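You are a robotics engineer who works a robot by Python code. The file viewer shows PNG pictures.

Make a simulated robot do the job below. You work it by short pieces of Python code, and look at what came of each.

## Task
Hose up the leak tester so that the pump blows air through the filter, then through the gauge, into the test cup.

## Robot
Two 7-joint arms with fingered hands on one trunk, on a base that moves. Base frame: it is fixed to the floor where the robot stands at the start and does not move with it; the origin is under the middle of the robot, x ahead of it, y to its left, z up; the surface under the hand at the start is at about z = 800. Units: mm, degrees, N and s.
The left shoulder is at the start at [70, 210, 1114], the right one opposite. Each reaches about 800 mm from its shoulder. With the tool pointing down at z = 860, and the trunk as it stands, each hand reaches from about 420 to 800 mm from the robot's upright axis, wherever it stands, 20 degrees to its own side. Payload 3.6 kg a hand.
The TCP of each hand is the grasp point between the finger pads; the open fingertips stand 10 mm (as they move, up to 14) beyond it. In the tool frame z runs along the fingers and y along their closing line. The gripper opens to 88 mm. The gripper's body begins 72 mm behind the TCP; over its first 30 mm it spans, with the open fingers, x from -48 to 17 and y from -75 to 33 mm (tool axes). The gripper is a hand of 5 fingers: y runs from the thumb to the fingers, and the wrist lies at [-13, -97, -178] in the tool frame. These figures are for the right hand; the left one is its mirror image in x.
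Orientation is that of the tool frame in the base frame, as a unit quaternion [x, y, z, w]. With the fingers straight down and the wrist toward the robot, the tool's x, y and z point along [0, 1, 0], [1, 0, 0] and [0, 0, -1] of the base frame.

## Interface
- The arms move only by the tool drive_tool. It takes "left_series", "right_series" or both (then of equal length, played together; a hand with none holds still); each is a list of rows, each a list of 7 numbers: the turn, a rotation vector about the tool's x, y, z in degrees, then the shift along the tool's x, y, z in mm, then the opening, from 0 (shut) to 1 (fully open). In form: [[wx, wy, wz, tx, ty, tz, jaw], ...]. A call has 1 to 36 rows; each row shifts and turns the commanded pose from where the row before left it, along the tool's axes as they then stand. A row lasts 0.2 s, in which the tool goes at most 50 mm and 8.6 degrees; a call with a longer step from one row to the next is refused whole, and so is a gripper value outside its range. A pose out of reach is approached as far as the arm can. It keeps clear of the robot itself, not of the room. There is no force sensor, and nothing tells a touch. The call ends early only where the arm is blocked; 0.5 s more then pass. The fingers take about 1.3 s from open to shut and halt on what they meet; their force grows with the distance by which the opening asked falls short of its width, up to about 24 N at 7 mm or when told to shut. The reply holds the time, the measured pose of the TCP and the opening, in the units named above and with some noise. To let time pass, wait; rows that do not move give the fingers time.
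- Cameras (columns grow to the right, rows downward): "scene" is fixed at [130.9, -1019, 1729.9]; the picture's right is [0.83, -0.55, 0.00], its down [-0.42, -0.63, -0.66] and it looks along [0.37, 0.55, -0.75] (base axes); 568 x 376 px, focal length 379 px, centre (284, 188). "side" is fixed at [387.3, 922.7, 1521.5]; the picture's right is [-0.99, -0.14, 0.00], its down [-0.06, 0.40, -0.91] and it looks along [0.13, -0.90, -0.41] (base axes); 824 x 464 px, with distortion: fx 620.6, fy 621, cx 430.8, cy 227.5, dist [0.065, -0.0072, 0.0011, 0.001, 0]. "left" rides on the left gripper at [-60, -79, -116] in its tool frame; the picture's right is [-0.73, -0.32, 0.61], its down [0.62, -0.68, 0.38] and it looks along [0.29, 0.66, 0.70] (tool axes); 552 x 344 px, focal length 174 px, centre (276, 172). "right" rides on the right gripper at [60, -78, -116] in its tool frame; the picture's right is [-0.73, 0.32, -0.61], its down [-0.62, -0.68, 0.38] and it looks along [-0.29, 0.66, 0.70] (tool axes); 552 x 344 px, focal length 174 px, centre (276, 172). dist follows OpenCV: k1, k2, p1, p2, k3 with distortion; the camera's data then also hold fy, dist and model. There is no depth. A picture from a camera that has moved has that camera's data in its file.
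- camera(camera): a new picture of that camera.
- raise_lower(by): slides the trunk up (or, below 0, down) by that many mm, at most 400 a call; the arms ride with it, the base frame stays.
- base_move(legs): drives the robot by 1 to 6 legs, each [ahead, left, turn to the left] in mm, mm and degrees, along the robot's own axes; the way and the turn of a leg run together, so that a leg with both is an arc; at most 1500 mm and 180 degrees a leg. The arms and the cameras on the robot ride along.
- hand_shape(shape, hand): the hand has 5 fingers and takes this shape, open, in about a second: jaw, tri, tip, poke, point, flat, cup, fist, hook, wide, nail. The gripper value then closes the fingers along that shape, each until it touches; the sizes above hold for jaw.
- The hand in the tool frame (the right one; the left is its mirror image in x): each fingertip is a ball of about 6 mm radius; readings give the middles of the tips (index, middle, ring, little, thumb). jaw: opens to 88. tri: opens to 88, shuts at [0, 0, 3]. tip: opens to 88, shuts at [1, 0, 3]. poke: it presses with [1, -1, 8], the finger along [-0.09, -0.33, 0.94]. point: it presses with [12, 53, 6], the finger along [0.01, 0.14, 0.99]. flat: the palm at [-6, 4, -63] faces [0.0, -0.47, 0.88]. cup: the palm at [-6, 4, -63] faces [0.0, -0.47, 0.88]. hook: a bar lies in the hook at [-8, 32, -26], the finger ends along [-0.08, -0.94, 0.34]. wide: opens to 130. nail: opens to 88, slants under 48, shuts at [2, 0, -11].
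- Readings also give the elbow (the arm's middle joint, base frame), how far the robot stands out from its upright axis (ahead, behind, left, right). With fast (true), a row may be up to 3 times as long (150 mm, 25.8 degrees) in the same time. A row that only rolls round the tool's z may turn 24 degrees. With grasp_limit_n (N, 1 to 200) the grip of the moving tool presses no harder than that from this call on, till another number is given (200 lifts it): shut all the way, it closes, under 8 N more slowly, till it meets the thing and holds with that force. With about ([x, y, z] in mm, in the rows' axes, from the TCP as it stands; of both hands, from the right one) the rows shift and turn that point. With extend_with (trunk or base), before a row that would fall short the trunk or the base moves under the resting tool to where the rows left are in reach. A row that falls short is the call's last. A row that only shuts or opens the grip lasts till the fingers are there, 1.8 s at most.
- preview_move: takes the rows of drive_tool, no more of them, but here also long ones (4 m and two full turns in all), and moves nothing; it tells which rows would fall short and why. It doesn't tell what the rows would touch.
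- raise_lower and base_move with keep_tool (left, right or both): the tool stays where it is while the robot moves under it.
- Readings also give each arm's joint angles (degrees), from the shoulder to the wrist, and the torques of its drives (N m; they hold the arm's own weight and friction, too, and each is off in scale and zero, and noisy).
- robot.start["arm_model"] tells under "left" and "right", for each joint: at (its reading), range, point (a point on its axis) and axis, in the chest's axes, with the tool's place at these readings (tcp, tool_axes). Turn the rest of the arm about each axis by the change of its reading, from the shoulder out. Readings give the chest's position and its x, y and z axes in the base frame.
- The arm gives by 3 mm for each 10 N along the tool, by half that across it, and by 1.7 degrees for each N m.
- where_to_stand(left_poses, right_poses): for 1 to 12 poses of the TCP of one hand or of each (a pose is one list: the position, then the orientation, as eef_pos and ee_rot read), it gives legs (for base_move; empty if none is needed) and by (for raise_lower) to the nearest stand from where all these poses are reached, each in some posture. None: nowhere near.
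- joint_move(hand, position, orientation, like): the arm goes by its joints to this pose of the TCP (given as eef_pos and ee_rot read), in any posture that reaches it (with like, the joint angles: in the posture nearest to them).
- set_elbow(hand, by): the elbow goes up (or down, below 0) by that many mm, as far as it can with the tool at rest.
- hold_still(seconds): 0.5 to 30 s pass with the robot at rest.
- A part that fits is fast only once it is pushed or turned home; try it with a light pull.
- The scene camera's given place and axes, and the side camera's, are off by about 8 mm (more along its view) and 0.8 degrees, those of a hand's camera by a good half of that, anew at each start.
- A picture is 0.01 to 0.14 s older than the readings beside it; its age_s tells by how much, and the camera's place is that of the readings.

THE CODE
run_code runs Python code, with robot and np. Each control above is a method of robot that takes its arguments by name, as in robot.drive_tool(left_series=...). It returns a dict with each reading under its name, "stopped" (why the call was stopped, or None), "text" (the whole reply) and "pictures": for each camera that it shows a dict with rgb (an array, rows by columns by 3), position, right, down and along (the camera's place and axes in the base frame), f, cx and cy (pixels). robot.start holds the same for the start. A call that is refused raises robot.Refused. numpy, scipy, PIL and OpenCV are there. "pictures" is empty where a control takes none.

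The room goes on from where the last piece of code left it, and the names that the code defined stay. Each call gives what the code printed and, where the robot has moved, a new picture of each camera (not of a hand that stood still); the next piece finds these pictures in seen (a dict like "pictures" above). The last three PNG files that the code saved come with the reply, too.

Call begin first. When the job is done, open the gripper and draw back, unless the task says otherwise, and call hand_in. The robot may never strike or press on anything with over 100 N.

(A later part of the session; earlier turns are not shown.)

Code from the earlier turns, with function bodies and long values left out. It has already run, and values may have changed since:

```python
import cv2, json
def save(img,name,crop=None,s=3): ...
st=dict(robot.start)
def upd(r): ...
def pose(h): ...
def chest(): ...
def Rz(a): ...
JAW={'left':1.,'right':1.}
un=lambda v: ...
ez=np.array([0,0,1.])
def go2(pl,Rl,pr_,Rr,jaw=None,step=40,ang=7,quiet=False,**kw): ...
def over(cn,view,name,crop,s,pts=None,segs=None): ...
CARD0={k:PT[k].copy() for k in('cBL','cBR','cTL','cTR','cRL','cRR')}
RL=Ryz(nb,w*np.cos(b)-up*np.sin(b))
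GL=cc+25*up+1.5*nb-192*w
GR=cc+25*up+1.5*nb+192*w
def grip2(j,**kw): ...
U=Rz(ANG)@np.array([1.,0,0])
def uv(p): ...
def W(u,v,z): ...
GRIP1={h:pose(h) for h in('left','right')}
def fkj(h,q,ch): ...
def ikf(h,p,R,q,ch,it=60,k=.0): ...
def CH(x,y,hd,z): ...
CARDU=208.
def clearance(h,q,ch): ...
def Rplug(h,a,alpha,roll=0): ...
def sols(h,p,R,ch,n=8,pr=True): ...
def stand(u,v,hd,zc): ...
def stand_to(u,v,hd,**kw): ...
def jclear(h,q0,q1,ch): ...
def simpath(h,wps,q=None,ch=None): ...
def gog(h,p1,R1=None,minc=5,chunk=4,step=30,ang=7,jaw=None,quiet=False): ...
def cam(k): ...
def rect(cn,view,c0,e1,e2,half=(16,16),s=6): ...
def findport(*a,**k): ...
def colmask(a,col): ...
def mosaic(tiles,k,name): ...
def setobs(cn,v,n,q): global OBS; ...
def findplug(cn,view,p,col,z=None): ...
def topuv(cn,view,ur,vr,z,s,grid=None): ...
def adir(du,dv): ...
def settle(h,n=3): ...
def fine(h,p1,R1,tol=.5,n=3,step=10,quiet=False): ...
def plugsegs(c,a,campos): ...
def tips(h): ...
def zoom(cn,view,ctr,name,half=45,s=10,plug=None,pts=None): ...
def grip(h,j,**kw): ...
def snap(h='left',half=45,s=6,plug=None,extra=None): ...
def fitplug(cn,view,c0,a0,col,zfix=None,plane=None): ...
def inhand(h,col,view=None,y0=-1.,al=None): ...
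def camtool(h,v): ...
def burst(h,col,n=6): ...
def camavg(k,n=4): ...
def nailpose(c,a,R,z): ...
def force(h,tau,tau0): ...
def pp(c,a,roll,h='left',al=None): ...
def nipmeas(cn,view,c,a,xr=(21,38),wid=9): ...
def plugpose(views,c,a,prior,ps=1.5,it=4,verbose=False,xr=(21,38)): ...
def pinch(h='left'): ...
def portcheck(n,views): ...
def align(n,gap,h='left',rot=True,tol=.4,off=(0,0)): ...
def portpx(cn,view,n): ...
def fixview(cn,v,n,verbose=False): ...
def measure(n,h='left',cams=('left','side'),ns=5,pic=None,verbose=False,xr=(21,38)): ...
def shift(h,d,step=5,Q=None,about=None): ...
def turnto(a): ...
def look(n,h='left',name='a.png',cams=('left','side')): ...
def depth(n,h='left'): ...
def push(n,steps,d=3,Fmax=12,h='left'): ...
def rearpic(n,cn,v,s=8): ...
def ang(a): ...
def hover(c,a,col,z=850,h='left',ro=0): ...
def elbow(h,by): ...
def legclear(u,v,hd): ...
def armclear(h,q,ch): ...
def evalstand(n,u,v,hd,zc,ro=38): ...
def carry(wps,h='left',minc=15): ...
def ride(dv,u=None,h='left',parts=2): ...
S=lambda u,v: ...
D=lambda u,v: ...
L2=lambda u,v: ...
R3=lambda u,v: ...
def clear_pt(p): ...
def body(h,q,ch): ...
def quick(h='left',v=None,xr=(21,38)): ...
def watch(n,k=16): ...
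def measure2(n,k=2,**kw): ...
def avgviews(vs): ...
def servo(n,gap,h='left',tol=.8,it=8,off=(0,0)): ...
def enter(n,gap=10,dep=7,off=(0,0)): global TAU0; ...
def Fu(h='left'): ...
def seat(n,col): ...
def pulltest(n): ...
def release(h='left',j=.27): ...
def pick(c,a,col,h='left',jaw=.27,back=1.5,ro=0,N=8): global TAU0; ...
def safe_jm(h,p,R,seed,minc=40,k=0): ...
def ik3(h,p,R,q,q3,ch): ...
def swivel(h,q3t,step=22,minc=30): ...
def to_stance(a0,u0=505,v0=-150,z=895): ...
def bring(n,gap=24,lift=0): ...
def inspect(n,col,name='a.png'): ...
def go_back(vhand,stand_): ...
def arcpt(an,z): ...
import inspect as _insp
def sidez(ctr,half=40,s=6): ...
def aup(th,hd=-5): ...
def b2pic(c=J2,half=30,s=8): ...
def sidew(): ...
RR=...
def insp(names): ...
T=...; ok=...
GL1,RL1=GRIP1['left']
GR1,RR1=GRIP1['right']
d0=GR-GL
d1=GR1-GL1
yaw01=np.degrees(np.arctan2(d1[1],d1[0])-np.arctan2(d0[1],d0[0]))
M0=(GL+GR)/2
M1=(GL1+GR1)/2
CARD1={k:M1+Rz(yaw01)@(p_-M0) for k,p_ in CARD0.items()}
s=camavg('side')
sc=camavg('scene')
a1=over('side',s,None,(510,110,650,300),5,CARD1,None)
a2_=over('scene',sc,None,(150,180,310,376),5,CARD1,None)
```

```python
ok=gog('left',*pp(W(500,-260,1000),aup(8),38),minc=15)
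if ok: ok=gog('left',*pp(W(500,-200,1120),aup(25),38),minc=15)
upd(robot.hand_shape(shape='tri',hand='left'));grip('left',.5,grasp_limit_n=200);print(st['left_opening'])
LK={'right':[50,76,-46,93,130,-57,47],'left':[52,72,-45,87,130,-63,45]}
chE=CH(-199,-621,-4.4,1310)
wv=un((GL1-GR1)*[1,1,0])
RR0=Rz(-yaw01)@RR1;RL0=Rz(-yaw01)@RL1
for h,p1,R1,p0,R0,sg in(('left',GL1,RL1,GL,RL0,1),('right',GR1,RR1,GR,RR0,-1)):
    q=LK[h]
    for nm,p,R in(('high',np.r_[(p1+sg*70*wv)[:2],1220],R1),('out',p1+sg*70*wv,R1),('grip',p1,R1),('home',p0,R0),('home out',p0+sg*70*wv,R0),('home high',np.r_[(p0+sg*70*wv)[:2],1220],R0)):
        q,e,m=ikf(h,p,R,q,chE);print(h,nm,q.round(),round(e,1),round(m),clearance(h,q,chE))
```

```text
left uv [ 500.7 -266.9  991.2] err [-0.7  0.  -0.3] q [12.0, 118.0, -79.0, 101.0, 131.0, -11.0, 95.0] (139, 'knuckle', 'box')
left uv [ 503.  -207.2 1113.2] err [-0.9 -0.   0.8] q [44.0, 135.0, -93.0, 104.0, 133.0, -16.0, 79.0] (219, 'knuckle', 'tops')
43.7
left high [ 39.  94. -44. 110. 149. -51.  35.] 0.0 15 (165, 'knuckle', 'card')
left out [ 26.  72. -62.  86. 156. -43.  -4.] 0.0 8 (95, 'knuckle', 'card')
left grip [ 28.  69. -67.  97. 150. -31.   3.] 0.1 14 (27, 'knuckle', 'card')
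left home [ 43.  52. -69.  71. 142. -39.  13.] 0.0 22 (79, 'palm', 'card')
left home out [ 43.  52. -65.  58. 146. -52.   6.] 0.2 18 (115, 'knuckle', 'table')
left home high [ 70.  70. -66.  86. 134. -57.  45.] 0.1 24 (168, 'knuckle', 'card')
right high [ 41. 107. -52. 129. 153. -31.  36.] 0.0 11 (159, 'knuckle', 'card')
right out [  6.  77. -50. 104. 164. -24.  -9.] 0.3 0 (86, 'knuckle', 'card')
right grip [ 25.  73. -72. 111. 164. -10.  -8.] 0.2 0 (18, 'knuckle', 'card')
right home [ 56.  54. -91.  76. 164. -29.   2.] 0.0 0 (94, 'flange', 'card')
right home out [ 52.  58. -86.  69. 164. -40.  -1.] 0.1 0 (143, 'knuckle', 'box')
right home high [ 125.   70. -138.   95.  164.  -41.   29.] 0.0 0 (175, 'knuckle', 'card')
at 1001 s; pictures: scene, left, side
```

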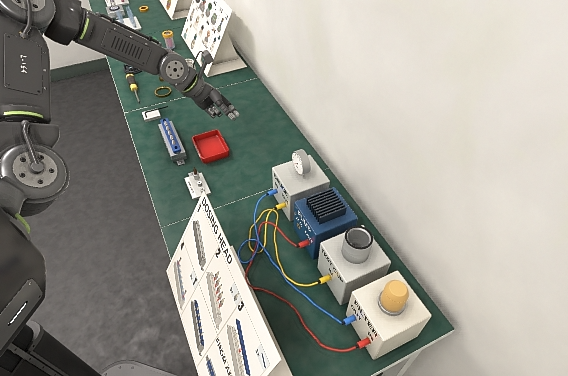

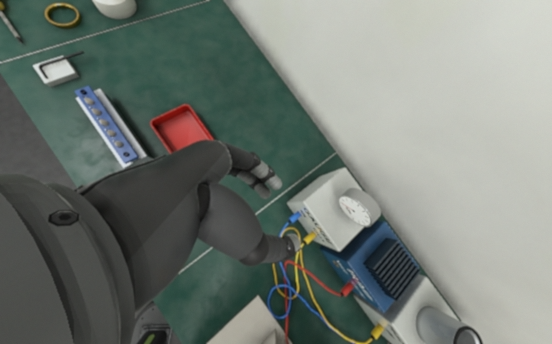

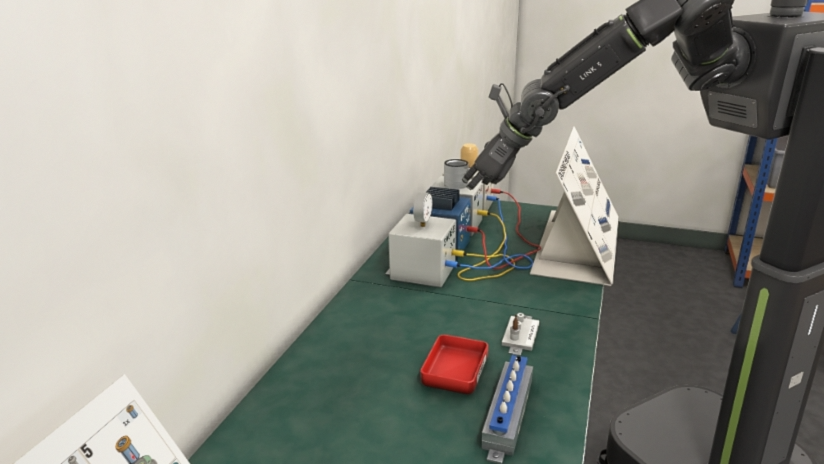

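```python
def evalE(S_,zc=1310,pr=False):
    ch=stand(*S_,zc);res=[]
    for h,p1,R1,p0,R0,sg in(('left',GL1,RL1,GL,RL0,1),('right',GR1,RR1,GR,RR0,-1)):
        q=LK[h];ms=[]
        for nm,p,R in(('high',np.r_[(p1+sg*70*wv)[:2],1180],R1),('out',p1+sg*70*wv,R1),('grip',p1,R1),('home',p0-25*U,R0),('home out',p0-25*U+sg*70*wv,R0),('home high',np.r_[(p0-25*U+sg*70*wv)[:2],1180],R0)):
            q,e,m=ikf(h,p,R,q,ch);ms.append(round(m) if e<1 else -99)
            if pr: print(h,nm,q.round(),round(e,1),round(m),armclear(h,q,ch))
        res.append(ms)
    return res
for u_ in(-100,-160,-220):
    for v_ in(-600,-660,-720):
        for hd in(0,10):
            print((u_,v_,hd),evalE((u_,v_,hd)),legclear(u_,v_,hd))
```

```text
(-100, -600, 0) [[6, 0, 0, 0, 0, 0], [10, 0, 0, 0, 0, 0]] 81
(-100, -600, 10) [[31, 30, 40, 42, 34, 30], [0, -99, 0, 0, 0, 16]] 67
(-100, -660, 0) [[1, 0, 0, 0, 0, 3], [16, 15, 29, 27, 22, 33]] 77
(-100, -660, 10) [[25, 24, 30, 35, 24, 21], [2, -99, 0, 1, 1, 19]] 54
(-100, -720, 0) [[0, 0, 0, 0, 0, 3], [10, 35, 32, 46, 38, 40]] 77
(-100, -720, 10) [[15, 18, 25, 26, 11, 11], [4, 2, 3, 2, 2, 18]] 54
(-160, -600, 0) [[24, 17, 25, 29, 25, 30], [27, 18, 27, 30, 20, 20]] 140
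(-160, -600, 10) [[27, 32, 43, 35, 25, 23], [0, 0, 0, 0, 0, 1]] 123
(-160, -660, 0) [[16, 12, 17, 24, 22, 21], [28, 30, 42, 38, 29, 27]] 137
(-160, -660, 10) [[19, 23, 34, 27, 12, 15], [10, 0, 0, 0, 0, 1]] 113
(-160, -720, 0) [[13, 12, 13, 23, -99, 1], [23, 45, 43, 44, 36, 33]] 137
(-160, -720, 10) [[9, 11, 24, 15, -99, 0], [16, 19, 32, 29, 24, 37]] 113
(-220, -600, 0) [[28, 29, 35, 33, 20, 22], [29, 29, 35, -99, -99, 10]] 199
(-220, -600, 10) [[21, 25, 35, 18, -99, 16], [12, 0, 0, 0, -99, 0]] 181
(-220, -660, 0) [[19, 21, 28, 22, -99, 2], [35, 36, 45, 25, -99, 2]] 197
(-220, -660, 10) [[13, 14, 26, -99, -99, 12], [27, 11, 20, 23, 20, 26]] 173
(-220, -720, 0) [[9, 7, 23, -99, -99, 0], [36, 45, 56, 32, 23, 25]] 197
(-220, -720, 10) [[3, -99, -99, -99, -99, -99], [29, 30, 43, 38, 32, 30]] 173
at 1001 s; pictures: none, as the robot has not moved
```

```python
print(evalE((-170,-620,0),pr=True))
stand_to(-170,-620,0);print(uv(pose('left')[0]),uv(pose('right')[0]),st['chest position'])
ch=chest()
for h,p1,R1,sg in(('left',GL1,RL1,1),('right',GR1,RR1,-1)):
    p=np.r_[(p1+sg*70*wv)[:2],1200]
    q,e,m=ikf(h,p,R1,LK[h],ch);print(h,np.round(st[h+'_joint angles']),q.round(),m,jclear(h,st[h+'_joint angles'],q,ch))
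    print([uv(fkj(h,np.array(st[h+'_joint angles'])*(1-t)+q*t,ch)[0]).round().tolist() for t in np.linspace(0,1,6)])
```

```text
left high [ 38.  85. -44. 103. 140. -49.  38.] 0.0 24 (232, 'flange', 'card')
left out [ 24.  65. -52.  79. 146. -45.   6.] 0.0 18 (158, 'flange', 'card')
left grip [ 27.  63. -57.  89. 140. -33.  14.] 0.1 24 (93, 'flange', 'card')
left home [ 40.  48. -59.  65. 135. -41.  18.] 0.0 29 (78, 'flange', 'card')
left home out [ 41.  48. -55.  53. 138. -53.  10.] 0.0 26 (147, 'flange', 'card')
left home high [ 60.  67. -58.  81. 130. -55.  43.] 0.0 26 (210, 'flange', 'card')
right high [ 42.  82. -47. 109. 131. -43.  49.] 0.1 33 (225, 'flange', 'card')
right out [ 24.  63. -54.  86. 140. -37.  13.] 0.0 24 (149, 'flange', 'card')
right grip [ 29.  60. -61.  94. 131. -26.  23.] 0.2 33 (85, 'flange', 'card')
right home [ 46.  37. -60.  54. 130. -49.  17.] 0.0 32 (83, 'flange', 'card')
right home out [ 48.  38. -57.  41. 133. -60.   9.] 0.0 21 (148, 'flange', 'card')
right home high [ 65.  57. -60.  74. 127. -60.  43.] 0.1 21 (207, 'flange', 'card')
[[24, 18, 24, 29, 26, 26], [33, 24, 33, 32, 21, 21]]
base [-265.2 -587.8   -9.6] None
stand [-171.6 -621.6    0. ] -0.8
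[  43.    50.2 1111.6] [   96.1 -1022.8  1229.7] [-262.7, -588.0, 1305.4]
left [ 44. 135. -93. 104. 133. -16.  80.] [ 39.  88. -43. 104. 142. -50.  39.] 21.877627413135997 (96, 'tcp', 'card')
[[42.0, 51.0, 1112.0], [137.0, -15.0, 1102.0], [211.0, -96.0, 1106.0], [262.0, -182.0, 1125.0], [290.0, -263.0, 1157.0], [297.0, -332.0, 1200.0]]
right [-66.  53.  81. 113. 138. -81.  41.] [ 46.  80. -47. 110. 129. -46.  54.] 34.16480956074781 (95, 'tcp', 'card')
[[95.0, -1023.0, 1232.0], [159.0, -972.0, 1215.0], [212.0, -913.0, 1214.0], [249.0, -865.0, 1214.0], [276.0, -843.0, 1209.0], [298.0, -856.0, 1200.0]]
at 1004 s; pictures: scene, right, left, side
```

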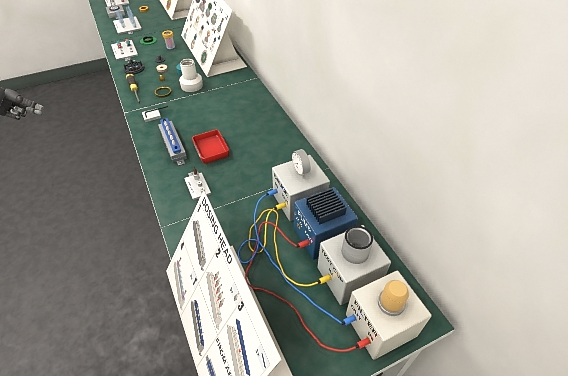

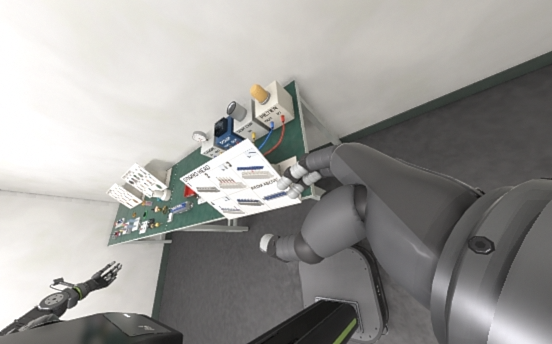

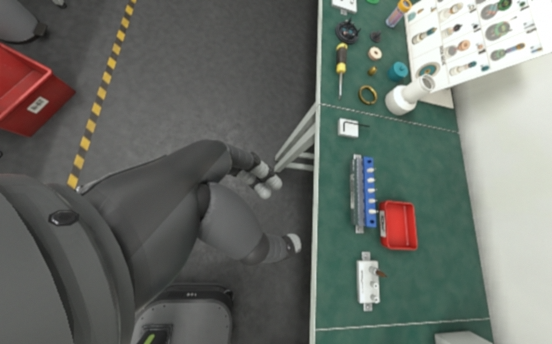

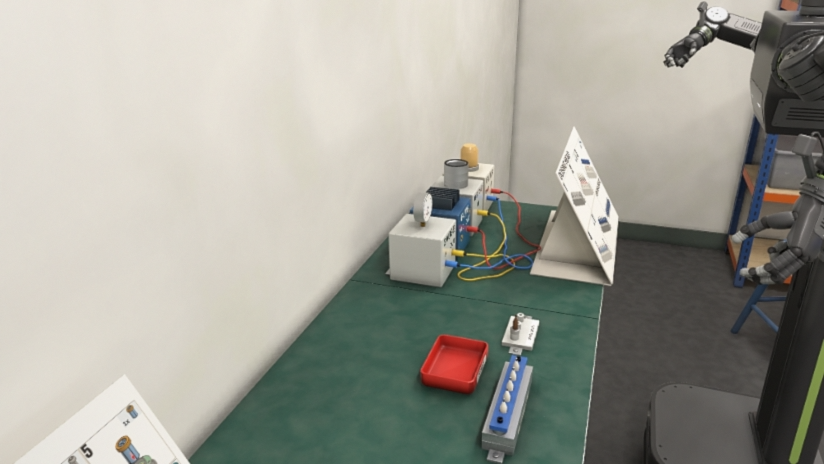

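```python
for h,p1,R1,sg in(('left',GL1,RL1,1),('right',GR1,RR1,-1)):
    safe_jm(h,np.r_[(p1+sg*70*wv)[:2],1200],R1,LK[h])
grip2(.5,grasp_limit_n=200)
print(np.round(st['left_joint angles']),np.round(st['right_joint angles']))
print(simpath('left',[(GL1+70*wv,RL1)]),simpath('right',[(GR1-70*wv,RR1)]))
```

```text
target q [ 39.  88. -43. 104. 142. -50.  39.] err 0.0 margin 22 clear (96, 'tcp', 'card')
left p [ 243.1 -374.6 1200.3] x [-0.44, 0.33, -0.84] z [-0.27, -0.93, -0.23] open 43.4 q [45.6, 89.2, -50.5, 104.2, 143.7, -49.3, 37.8] elbow [-73.8, -97.1, 1302.9] stop None
target q [ 46.  80. -47. 110. 129. -46.  53.] err 0.2 margin 34 clear (95, 'tcp', 'card')
right p [ 164.3 -893.4 1201. ] x [0.52, 0.18, 0.83] z [0.02, 0.98, -0.22] open 43.6 q [45.5, 81.2, -46.3, 110.8, 129.5, -45.5, 53.6] elbow [-218.4, -1113.5, 1272.7] stop None
[ 46.  90. -50. 104. 144. -49.  38.] [ 46.  81. -46. 111. 130. -46.  54.]
{'q': [28.0, 69.0, -60.0, 81.0, 154.0, -43.0, 1.0], 'clear': (94, 'knuckle', 'card'), 'margin': 10, 'err': np.float64(0.0)} {'q': [24.0, 62.0, -52.0, 87.0, 137.0, -38.0, 16.0], 'clear': (84, 'knuckle', 'card'), 'margin': 27, 'err': np.float64(0.0)}
at 1010 s; pictures: scene, right, left, side
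```

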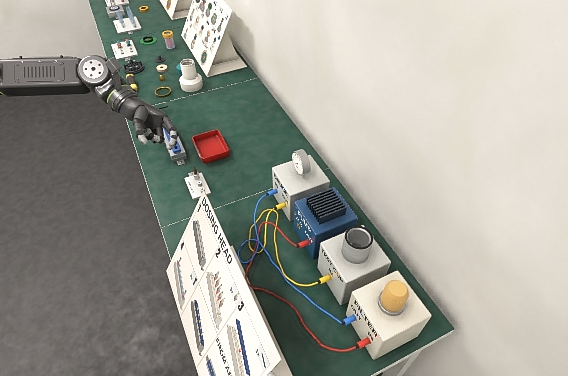

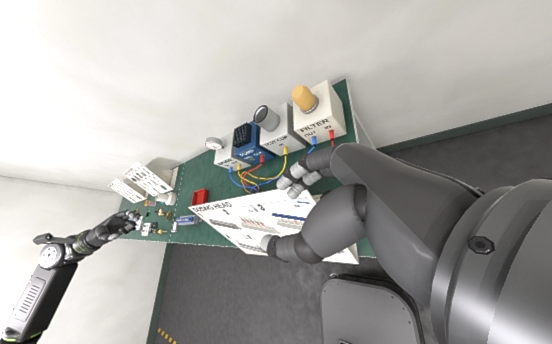

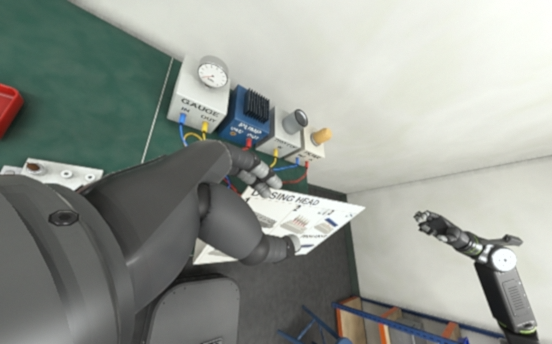

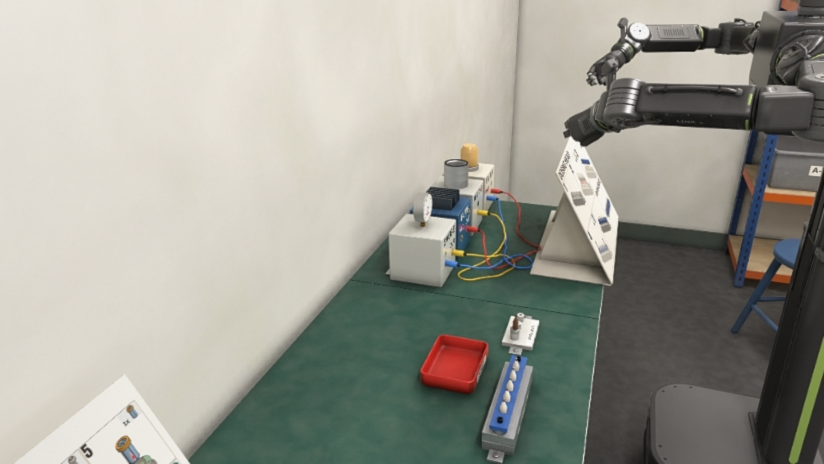

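```python
go2(GL1+70*wv,RL1,GR1-70*wv,RR1,step=30)
go2(GL1+35*wv,RL1,GR1-35*wv,RR1,step=15)
T=[]
for h,p1 in(('left',GL1),('right',GR1)):
    v=cam(h);pts=tips(h);pts['G']=p1;T.append(zoom(h,v,p1,None,90,4,None,pts)[0])
mosaic(T,2,'a.png')
```

```text
left p [ 241.9 -376.9  957.4] x [-0.44, 0.33, -0.84] z [-0.28, -0.94, -0.22] open 43.4 q [19.8, 66.5, -48.0, 80.6, 146.8, -44.9, 5.0] elbow [-44.1, -136.3, 1181.8] stop None
right p [ 164.8 -891.3  955.6] x [0.53, 0.18, 0.83] z [0.02, 0.97, -0.23] open 43.6 q [22.0, 61.3, -48.9, 87.2, 134.0, -38.3, 17.0] elbow [-195.3, -1078.1, 1159.7] stop None
left p [ 238.6 -407.5  958. ] x [-0.43, 0.33, -0.84] z [-0.28, -0.93, -0.23] open 43.4 q [20.3, 66.1, -49.5, 86.1, 143.4, -39.1, 8.9] elbow [-45.4, -138.8, 1181.7] stop None
right p [ 166.8 -856.1  957.3] x [0.53, 0.18, 0.83] z [0.02, 0.97, -0.23] open 43.6 q [23.4, 60.3, -52.0, 92.2, 129.1, -32.8, 22.9] elbow [-188.4, -1074.1, 1158.4] stop None
at 1014 s; pictures: scene, right, left, side, a.png
```

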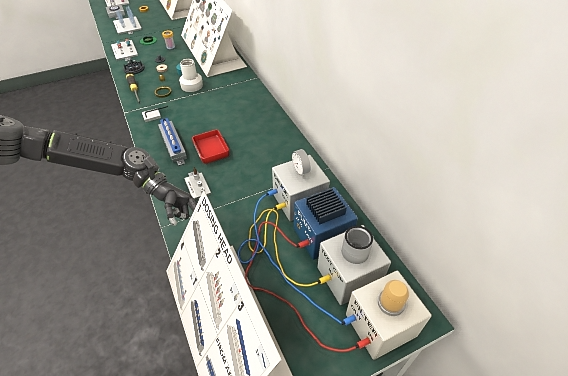

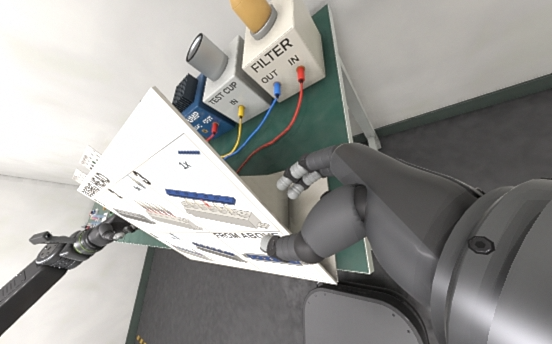

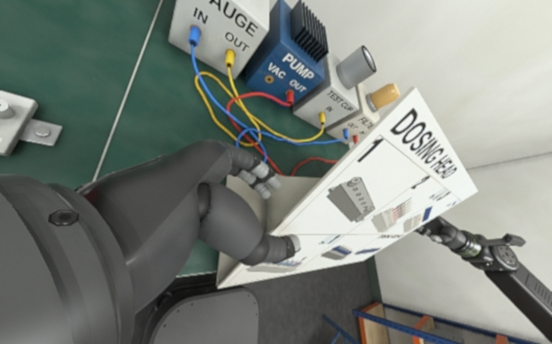

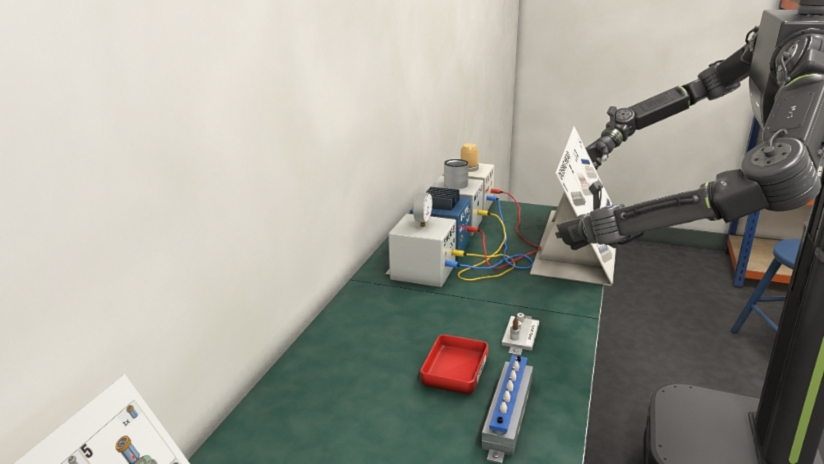

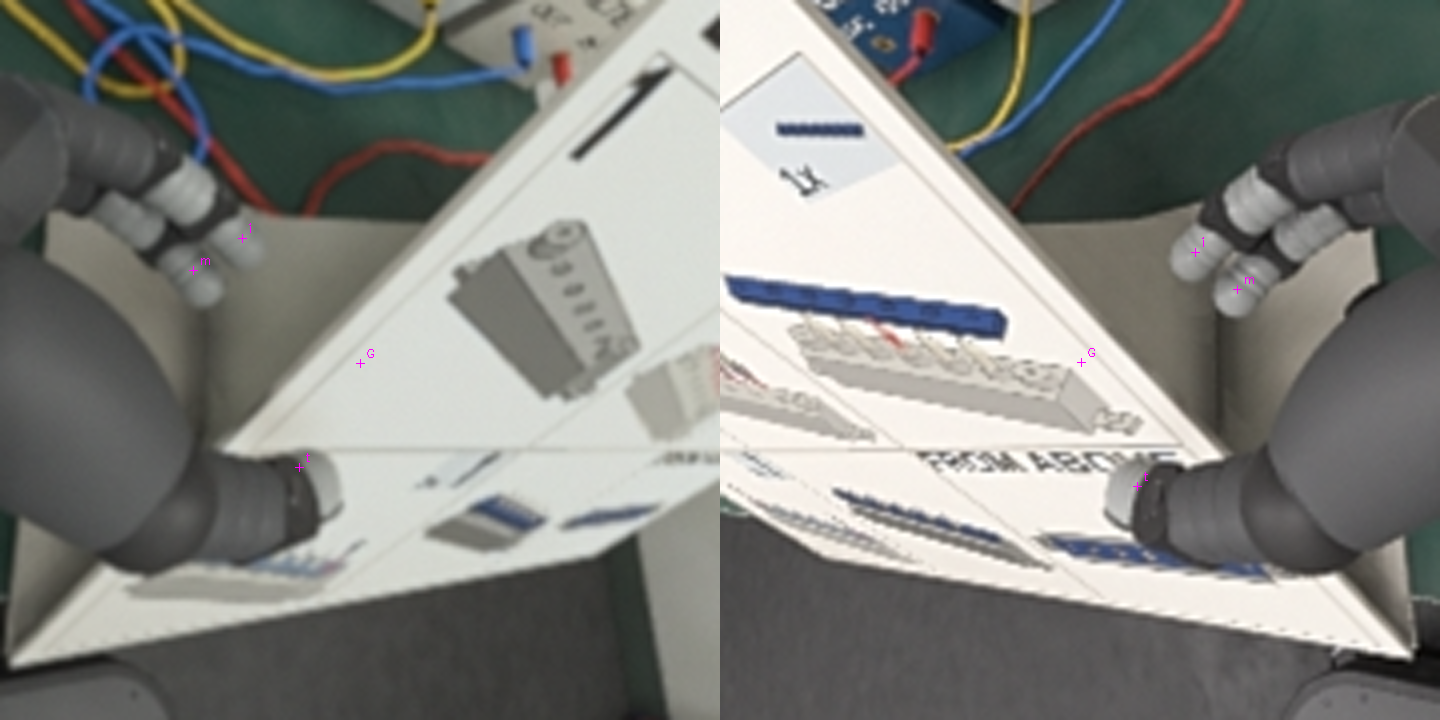

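```python
go2(GL1,RL1,GR1,RR1,step=10,quiet=True);go2(GL1,RL1,GR1,RR1,step=10)
grip2(.15);upd(robot.hold_still(seconds=.5));print(st['left_opening'],st['right_opening'])
grip2(0.);upd(robot.hold_still(seconds=1));print(st['left_opening'],st['right_opening'],st['left_fingertips'],st['right_fingertips'])
s=camavg('side');sc=camavg('scene')
a1=over('side',s,None,(440,110,650,300),4,CARD1,None);a2_=over('scene',sc,None,(150,180,380,376),4,CARD1,None)
save(a1,'a.png',s=1);save(a2_,'b.png',s=1)
```

```text
left p [ 232.8 -443.8  957.4] x [-0.44, 0.32, -0.84] z [-0.27, -0.94, -0.22] open 43.4 q [21.6, 64.0, -52.0, 90.3, 139.3, -33.3, 13.8] elbow [-37.7, -143.5, 1175.1] stop None
right p [ 172.4 -822.8  957.7] x [0.52, 0.18, 0.83] z [0.02, 0.97, -0.22] open 43.6 q [26.9, 58.1, -57.2, 94.5, 125.2, -27.8, 27.5] elbow [-176.0, -1067.0, 1153.5] stop None
13.2 10.9
0.0 0.1 [[-8.2, 3.2, 3.5], [6.7, 2.6, 3.3], [21.1, -5.8, -55.8], [30.4, -3.9, -59.3], [-1.5, -5.6, 1.8]] [[8.3, 4.5, 2.8], [-9.2, 5.8, 3.3], [-20.7, -4.6, -55.7], [-31.2, -5.3, -58.7], [-0.5, -4.0, 2.2]]
at 1021 s; pictures: scene, right, left, side, a.png, b.png
```

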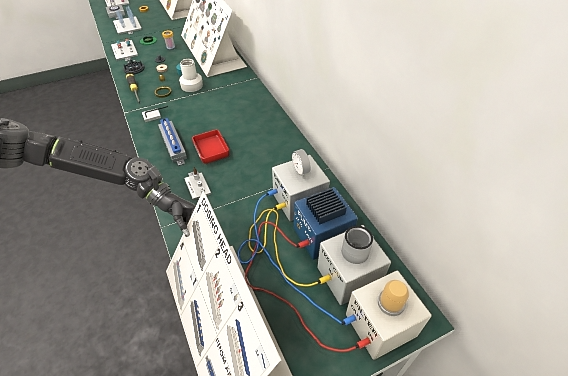

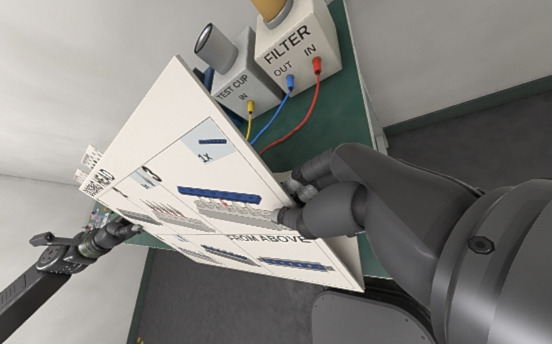

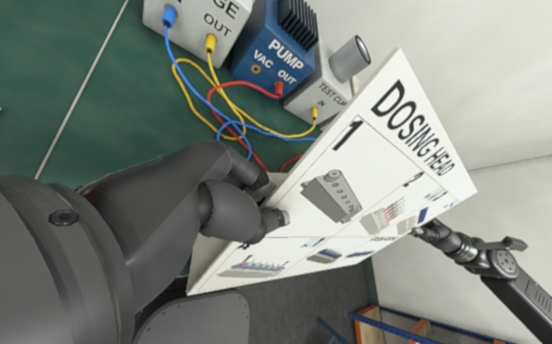

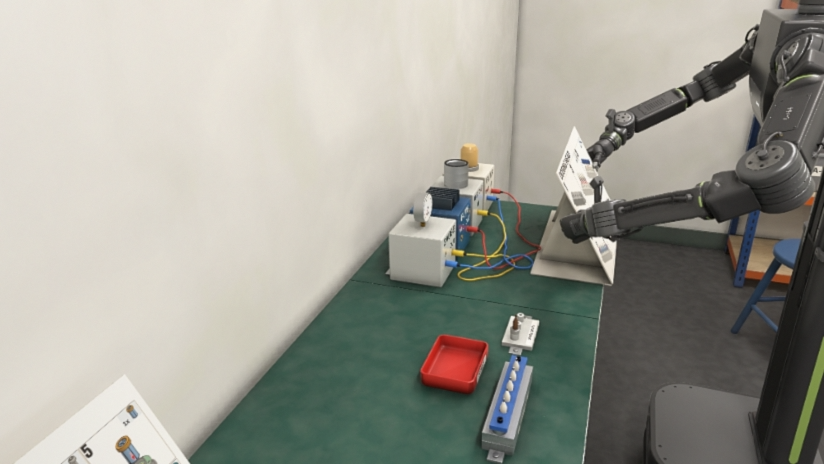

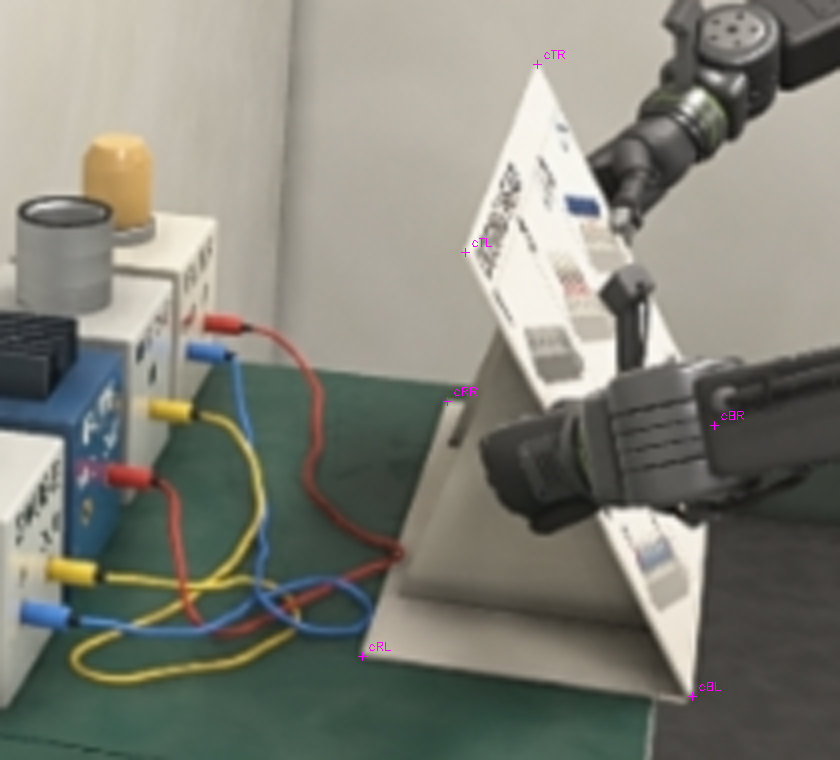

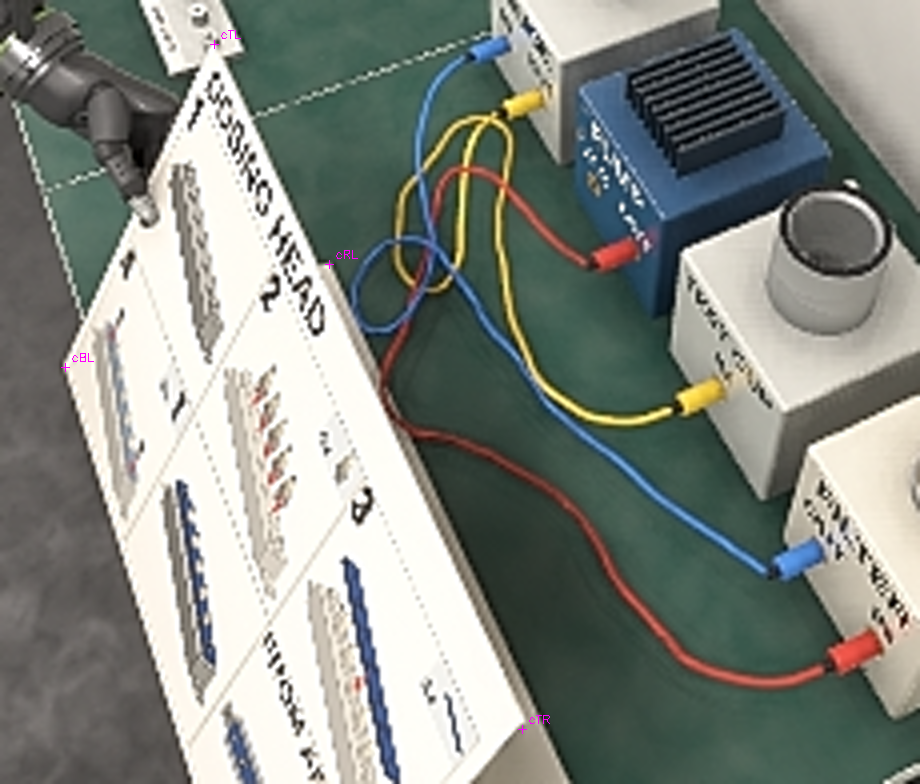

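```python
pL,RLs=pose('left');pR,RRs=pose('right')
def eas(t,back=25,dz=1.5):
    M=(pL+pR)/2;Q=Rz(-yaw01*t);d=(M0-M1-back*U)*[1,1,0]*t+dz*ez
    return M+d+Q@(pL-M),Q@RLs,M+d+Q@(pR-M),Q@RRs
def epic():
    s=cam('side');sc=cam('scene')
    a=cv2.resize(np.ascontiguousarray(s['rgb'][170:300,440:630]),None,fx=4,fy=4,interpolation=cv2.INTER_CUBIC)
    b=cv2.resize(np.ascontiguousarray(sc['rgb'][180:376,190:385]),(520,520),interpolation=cv2.INTER_CUBIC)
    return np.hstack([a,b])
T=[];TL0=np.array(st['left_joint torques']);TR0=np.array(st['right_joint torques'])
for t in(.2,.4):
    go2(*eas(t),step=6,quiet=True);upd(robot.hold_still(seconds=.5))
    print(uv(pose('left')[0]),uv(pose('right')[0]),force('left',st['left_joint torques'],TL0),force('right',st['right_joint torques'],TR0))
    T.append(epic())
save(np.vstack(T),'a.png',s=1)
```

```text
[ 318.3 -403.1  957.2] [ 323.  -784.8  959.5] [0. 1. 0.] [-0.2 -1.2  1.3]
[ 341.8 -403.2  959.8] [ 347.4 -788.2  958.2] [0.4 2.3 0.3] [ 0.5 -2.3  1.2]
at 1026 s; pictures: scene, right, left, side, a.png
```

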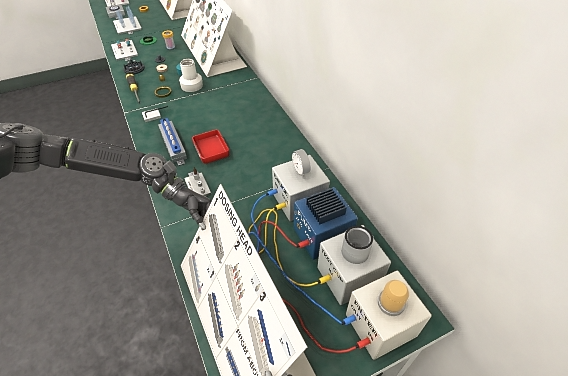

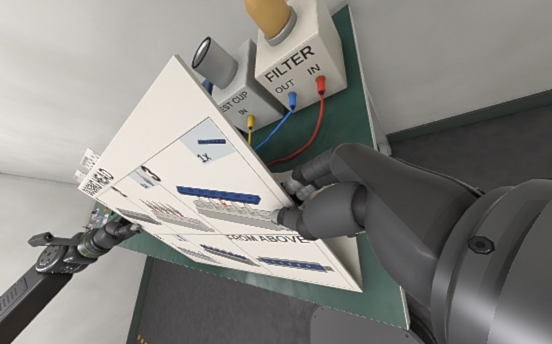

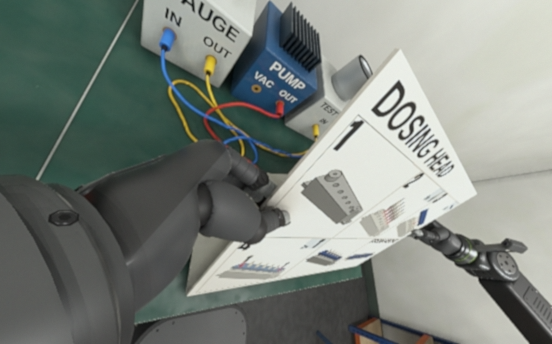

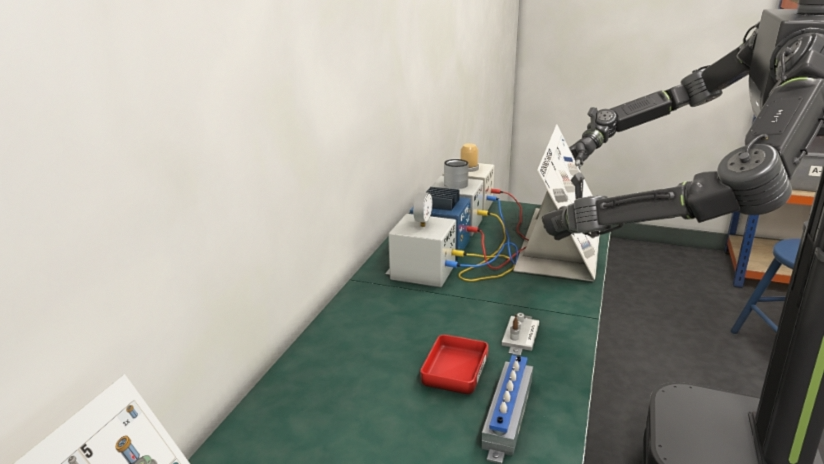

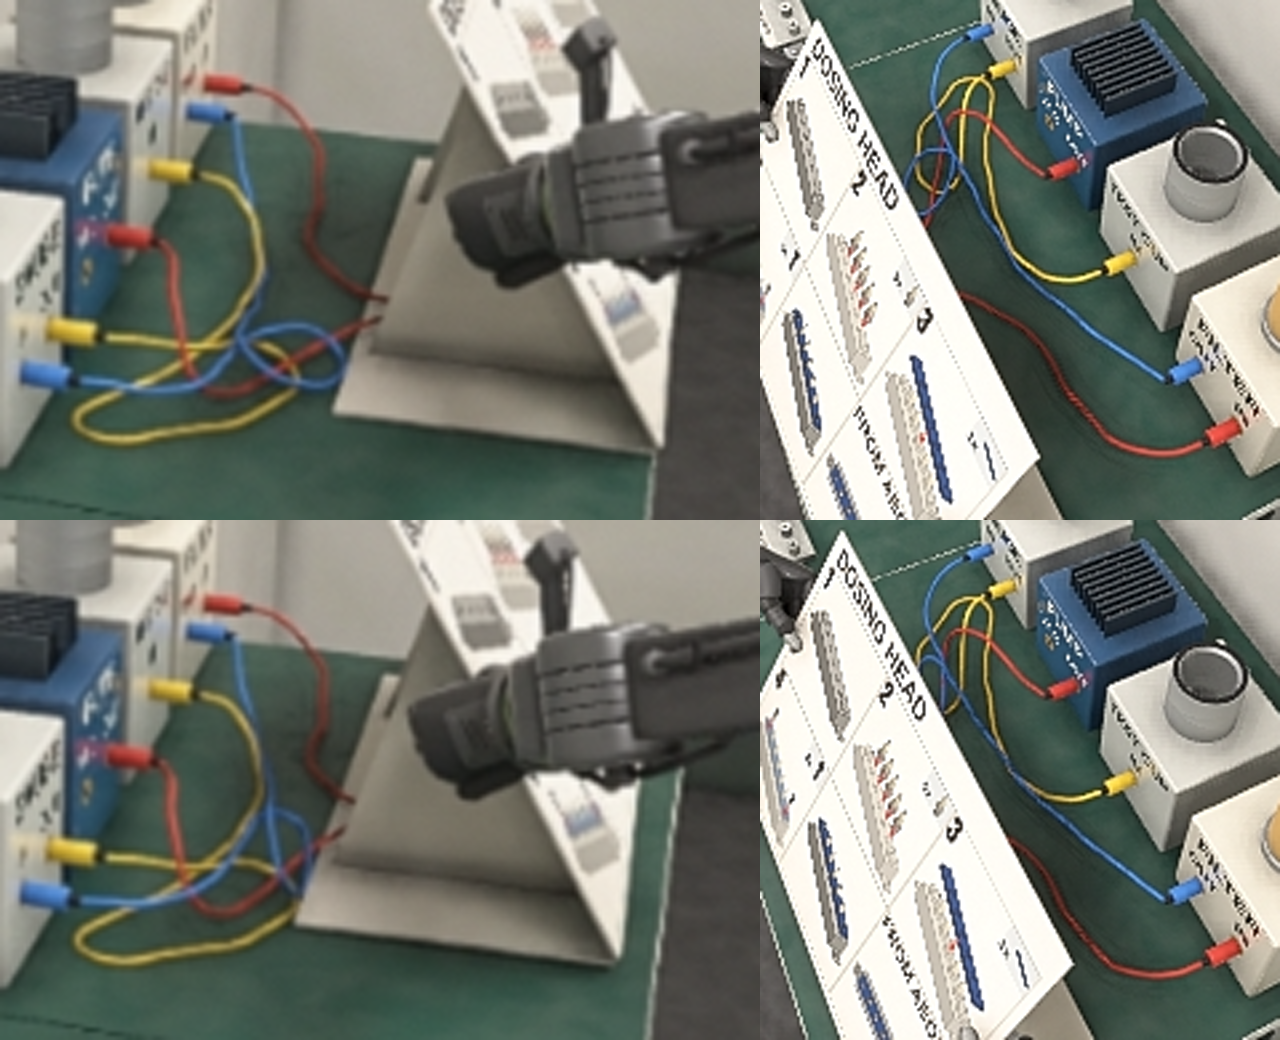

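```python
T=[]
for t in(.6,.8):
    go2(*eas(t),step=6,quiet=True);upd(robot.hold_still(seconds=.5))
    print(uv(pose('left')[0]),uv(pose('right')[0]),force('left',st['left_joint torques'],TL0),force('right',st['right_joint torques'],TR0))
    T.append(epic())
save(np.vstack(T),'a.png',s=1)
```

```text
[ 357.  -402.1  957. ] [ 370.3 -786.9  959.1] [-0.   3.   0.7] [ 0.3 -3.2  1.8]
[ 380.9 -401.7  957.7] [ 396.9 -785.2  959.7] [ 1. -0.  0.] [0.7 0.2 1.6]
at 1031 s; pictures: scene, right, left, side, a.png
```

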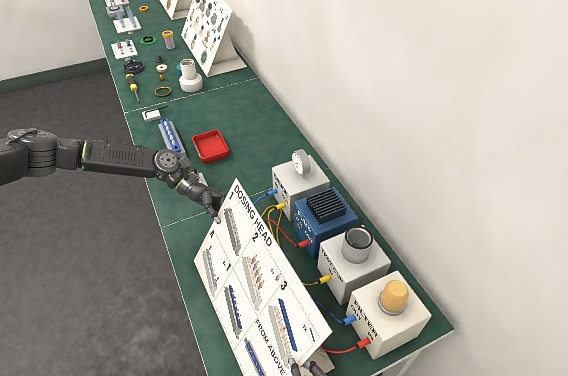

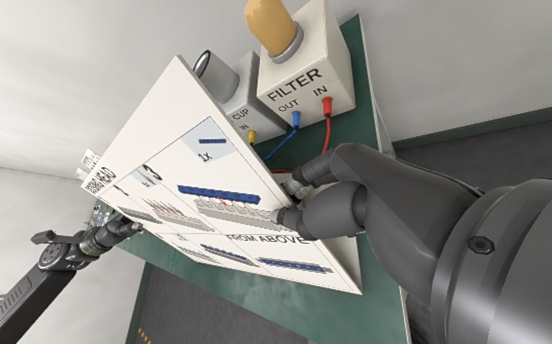

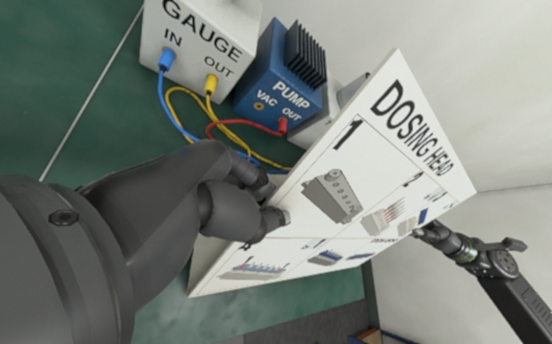

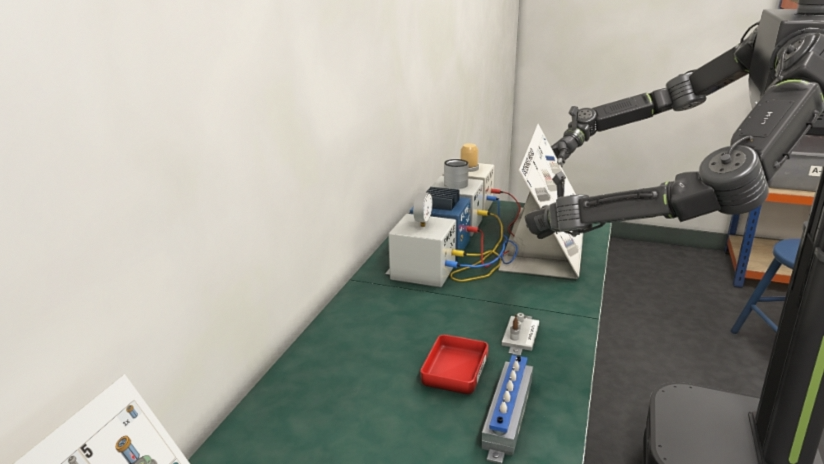

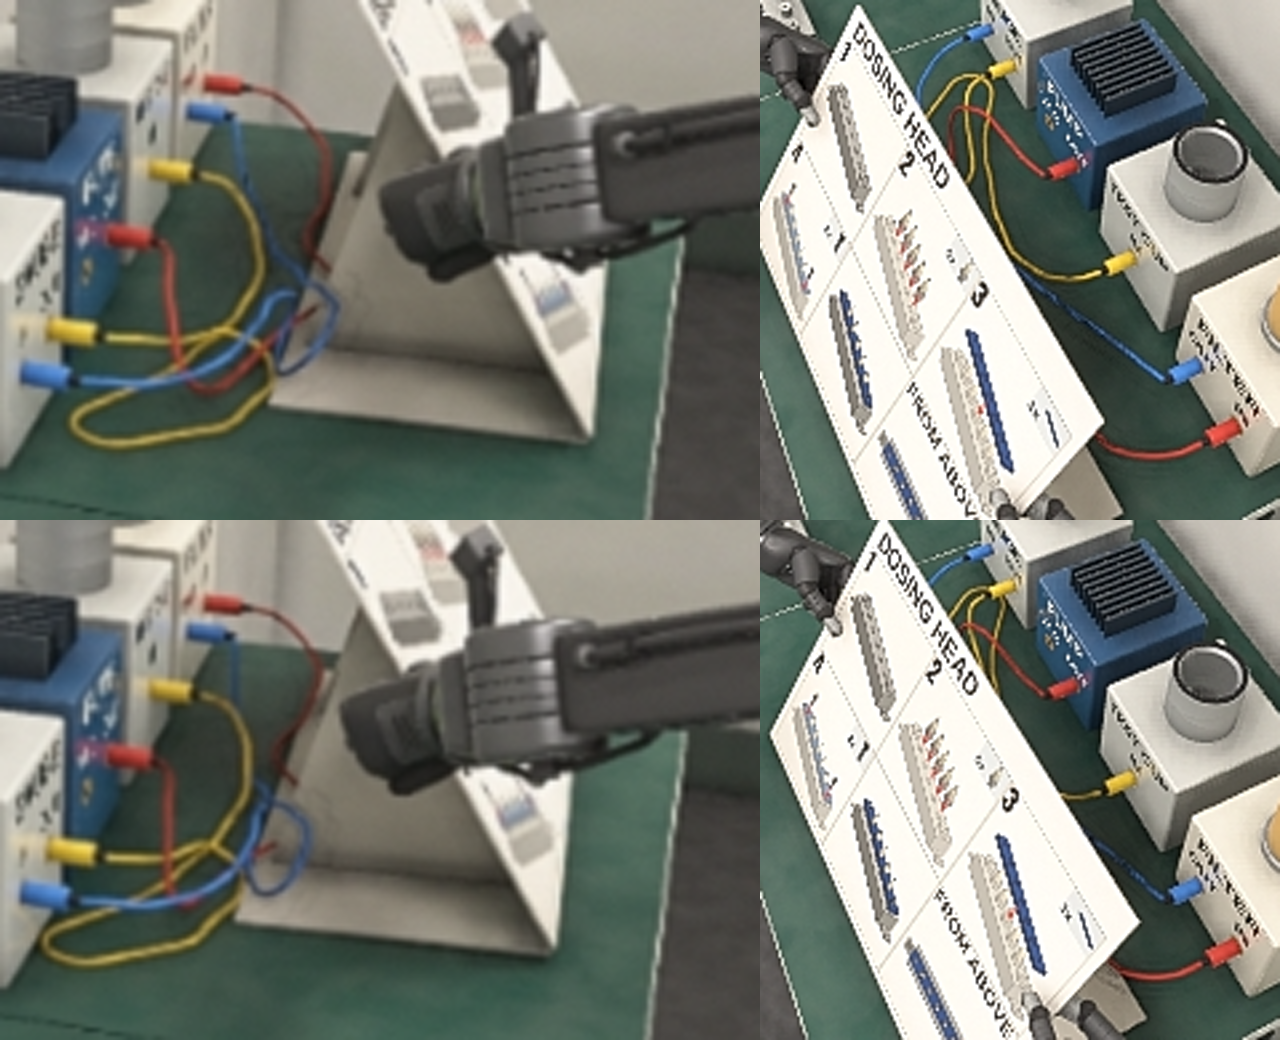

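```python
T=[]
go2(*eas(1.0,back=22),step=5,quiet=True);upd(robot.hold_still(seconds=.5))
print(uv(pose('left')[0]),uv(pose('right')[0]),force('left',st['left_joint torques'],TL0),force('right',st['right_joint torques'],TR0))
T.append(epic())
go2(*eas(1.0,back=22,dz=-.5),step=5,quiet=True);upd(robot.hold_still(seconds=.5))
print(uv(pose('left')[0]),uv(pose('right')[0]),force('left',st['left_joint torques'],TL0),force('right',st['right_joint torques'],TR0))
T.append(epic())
save(np.vstack(T),'a.png',s=1)
s=camavg('side');save(over('side',s,None,(440,110,650,300),4,CARD0,None),'b.png',s=1)
```

```text
[ 398.8 -403.1  965.4] [ 419.9 -786.7  964.2] [ 4.6 -1.8 -8.4] [  9.3   0.9 -11.7]
[ 402.6 -399.3  960.2] [ 422.4 -789.   960.6] [  6.1  -3.6 -13. ] [ 11.4   4.  -15.4]
at 1035 s; pictures: scene, right, left, side, a.png, b.png
```

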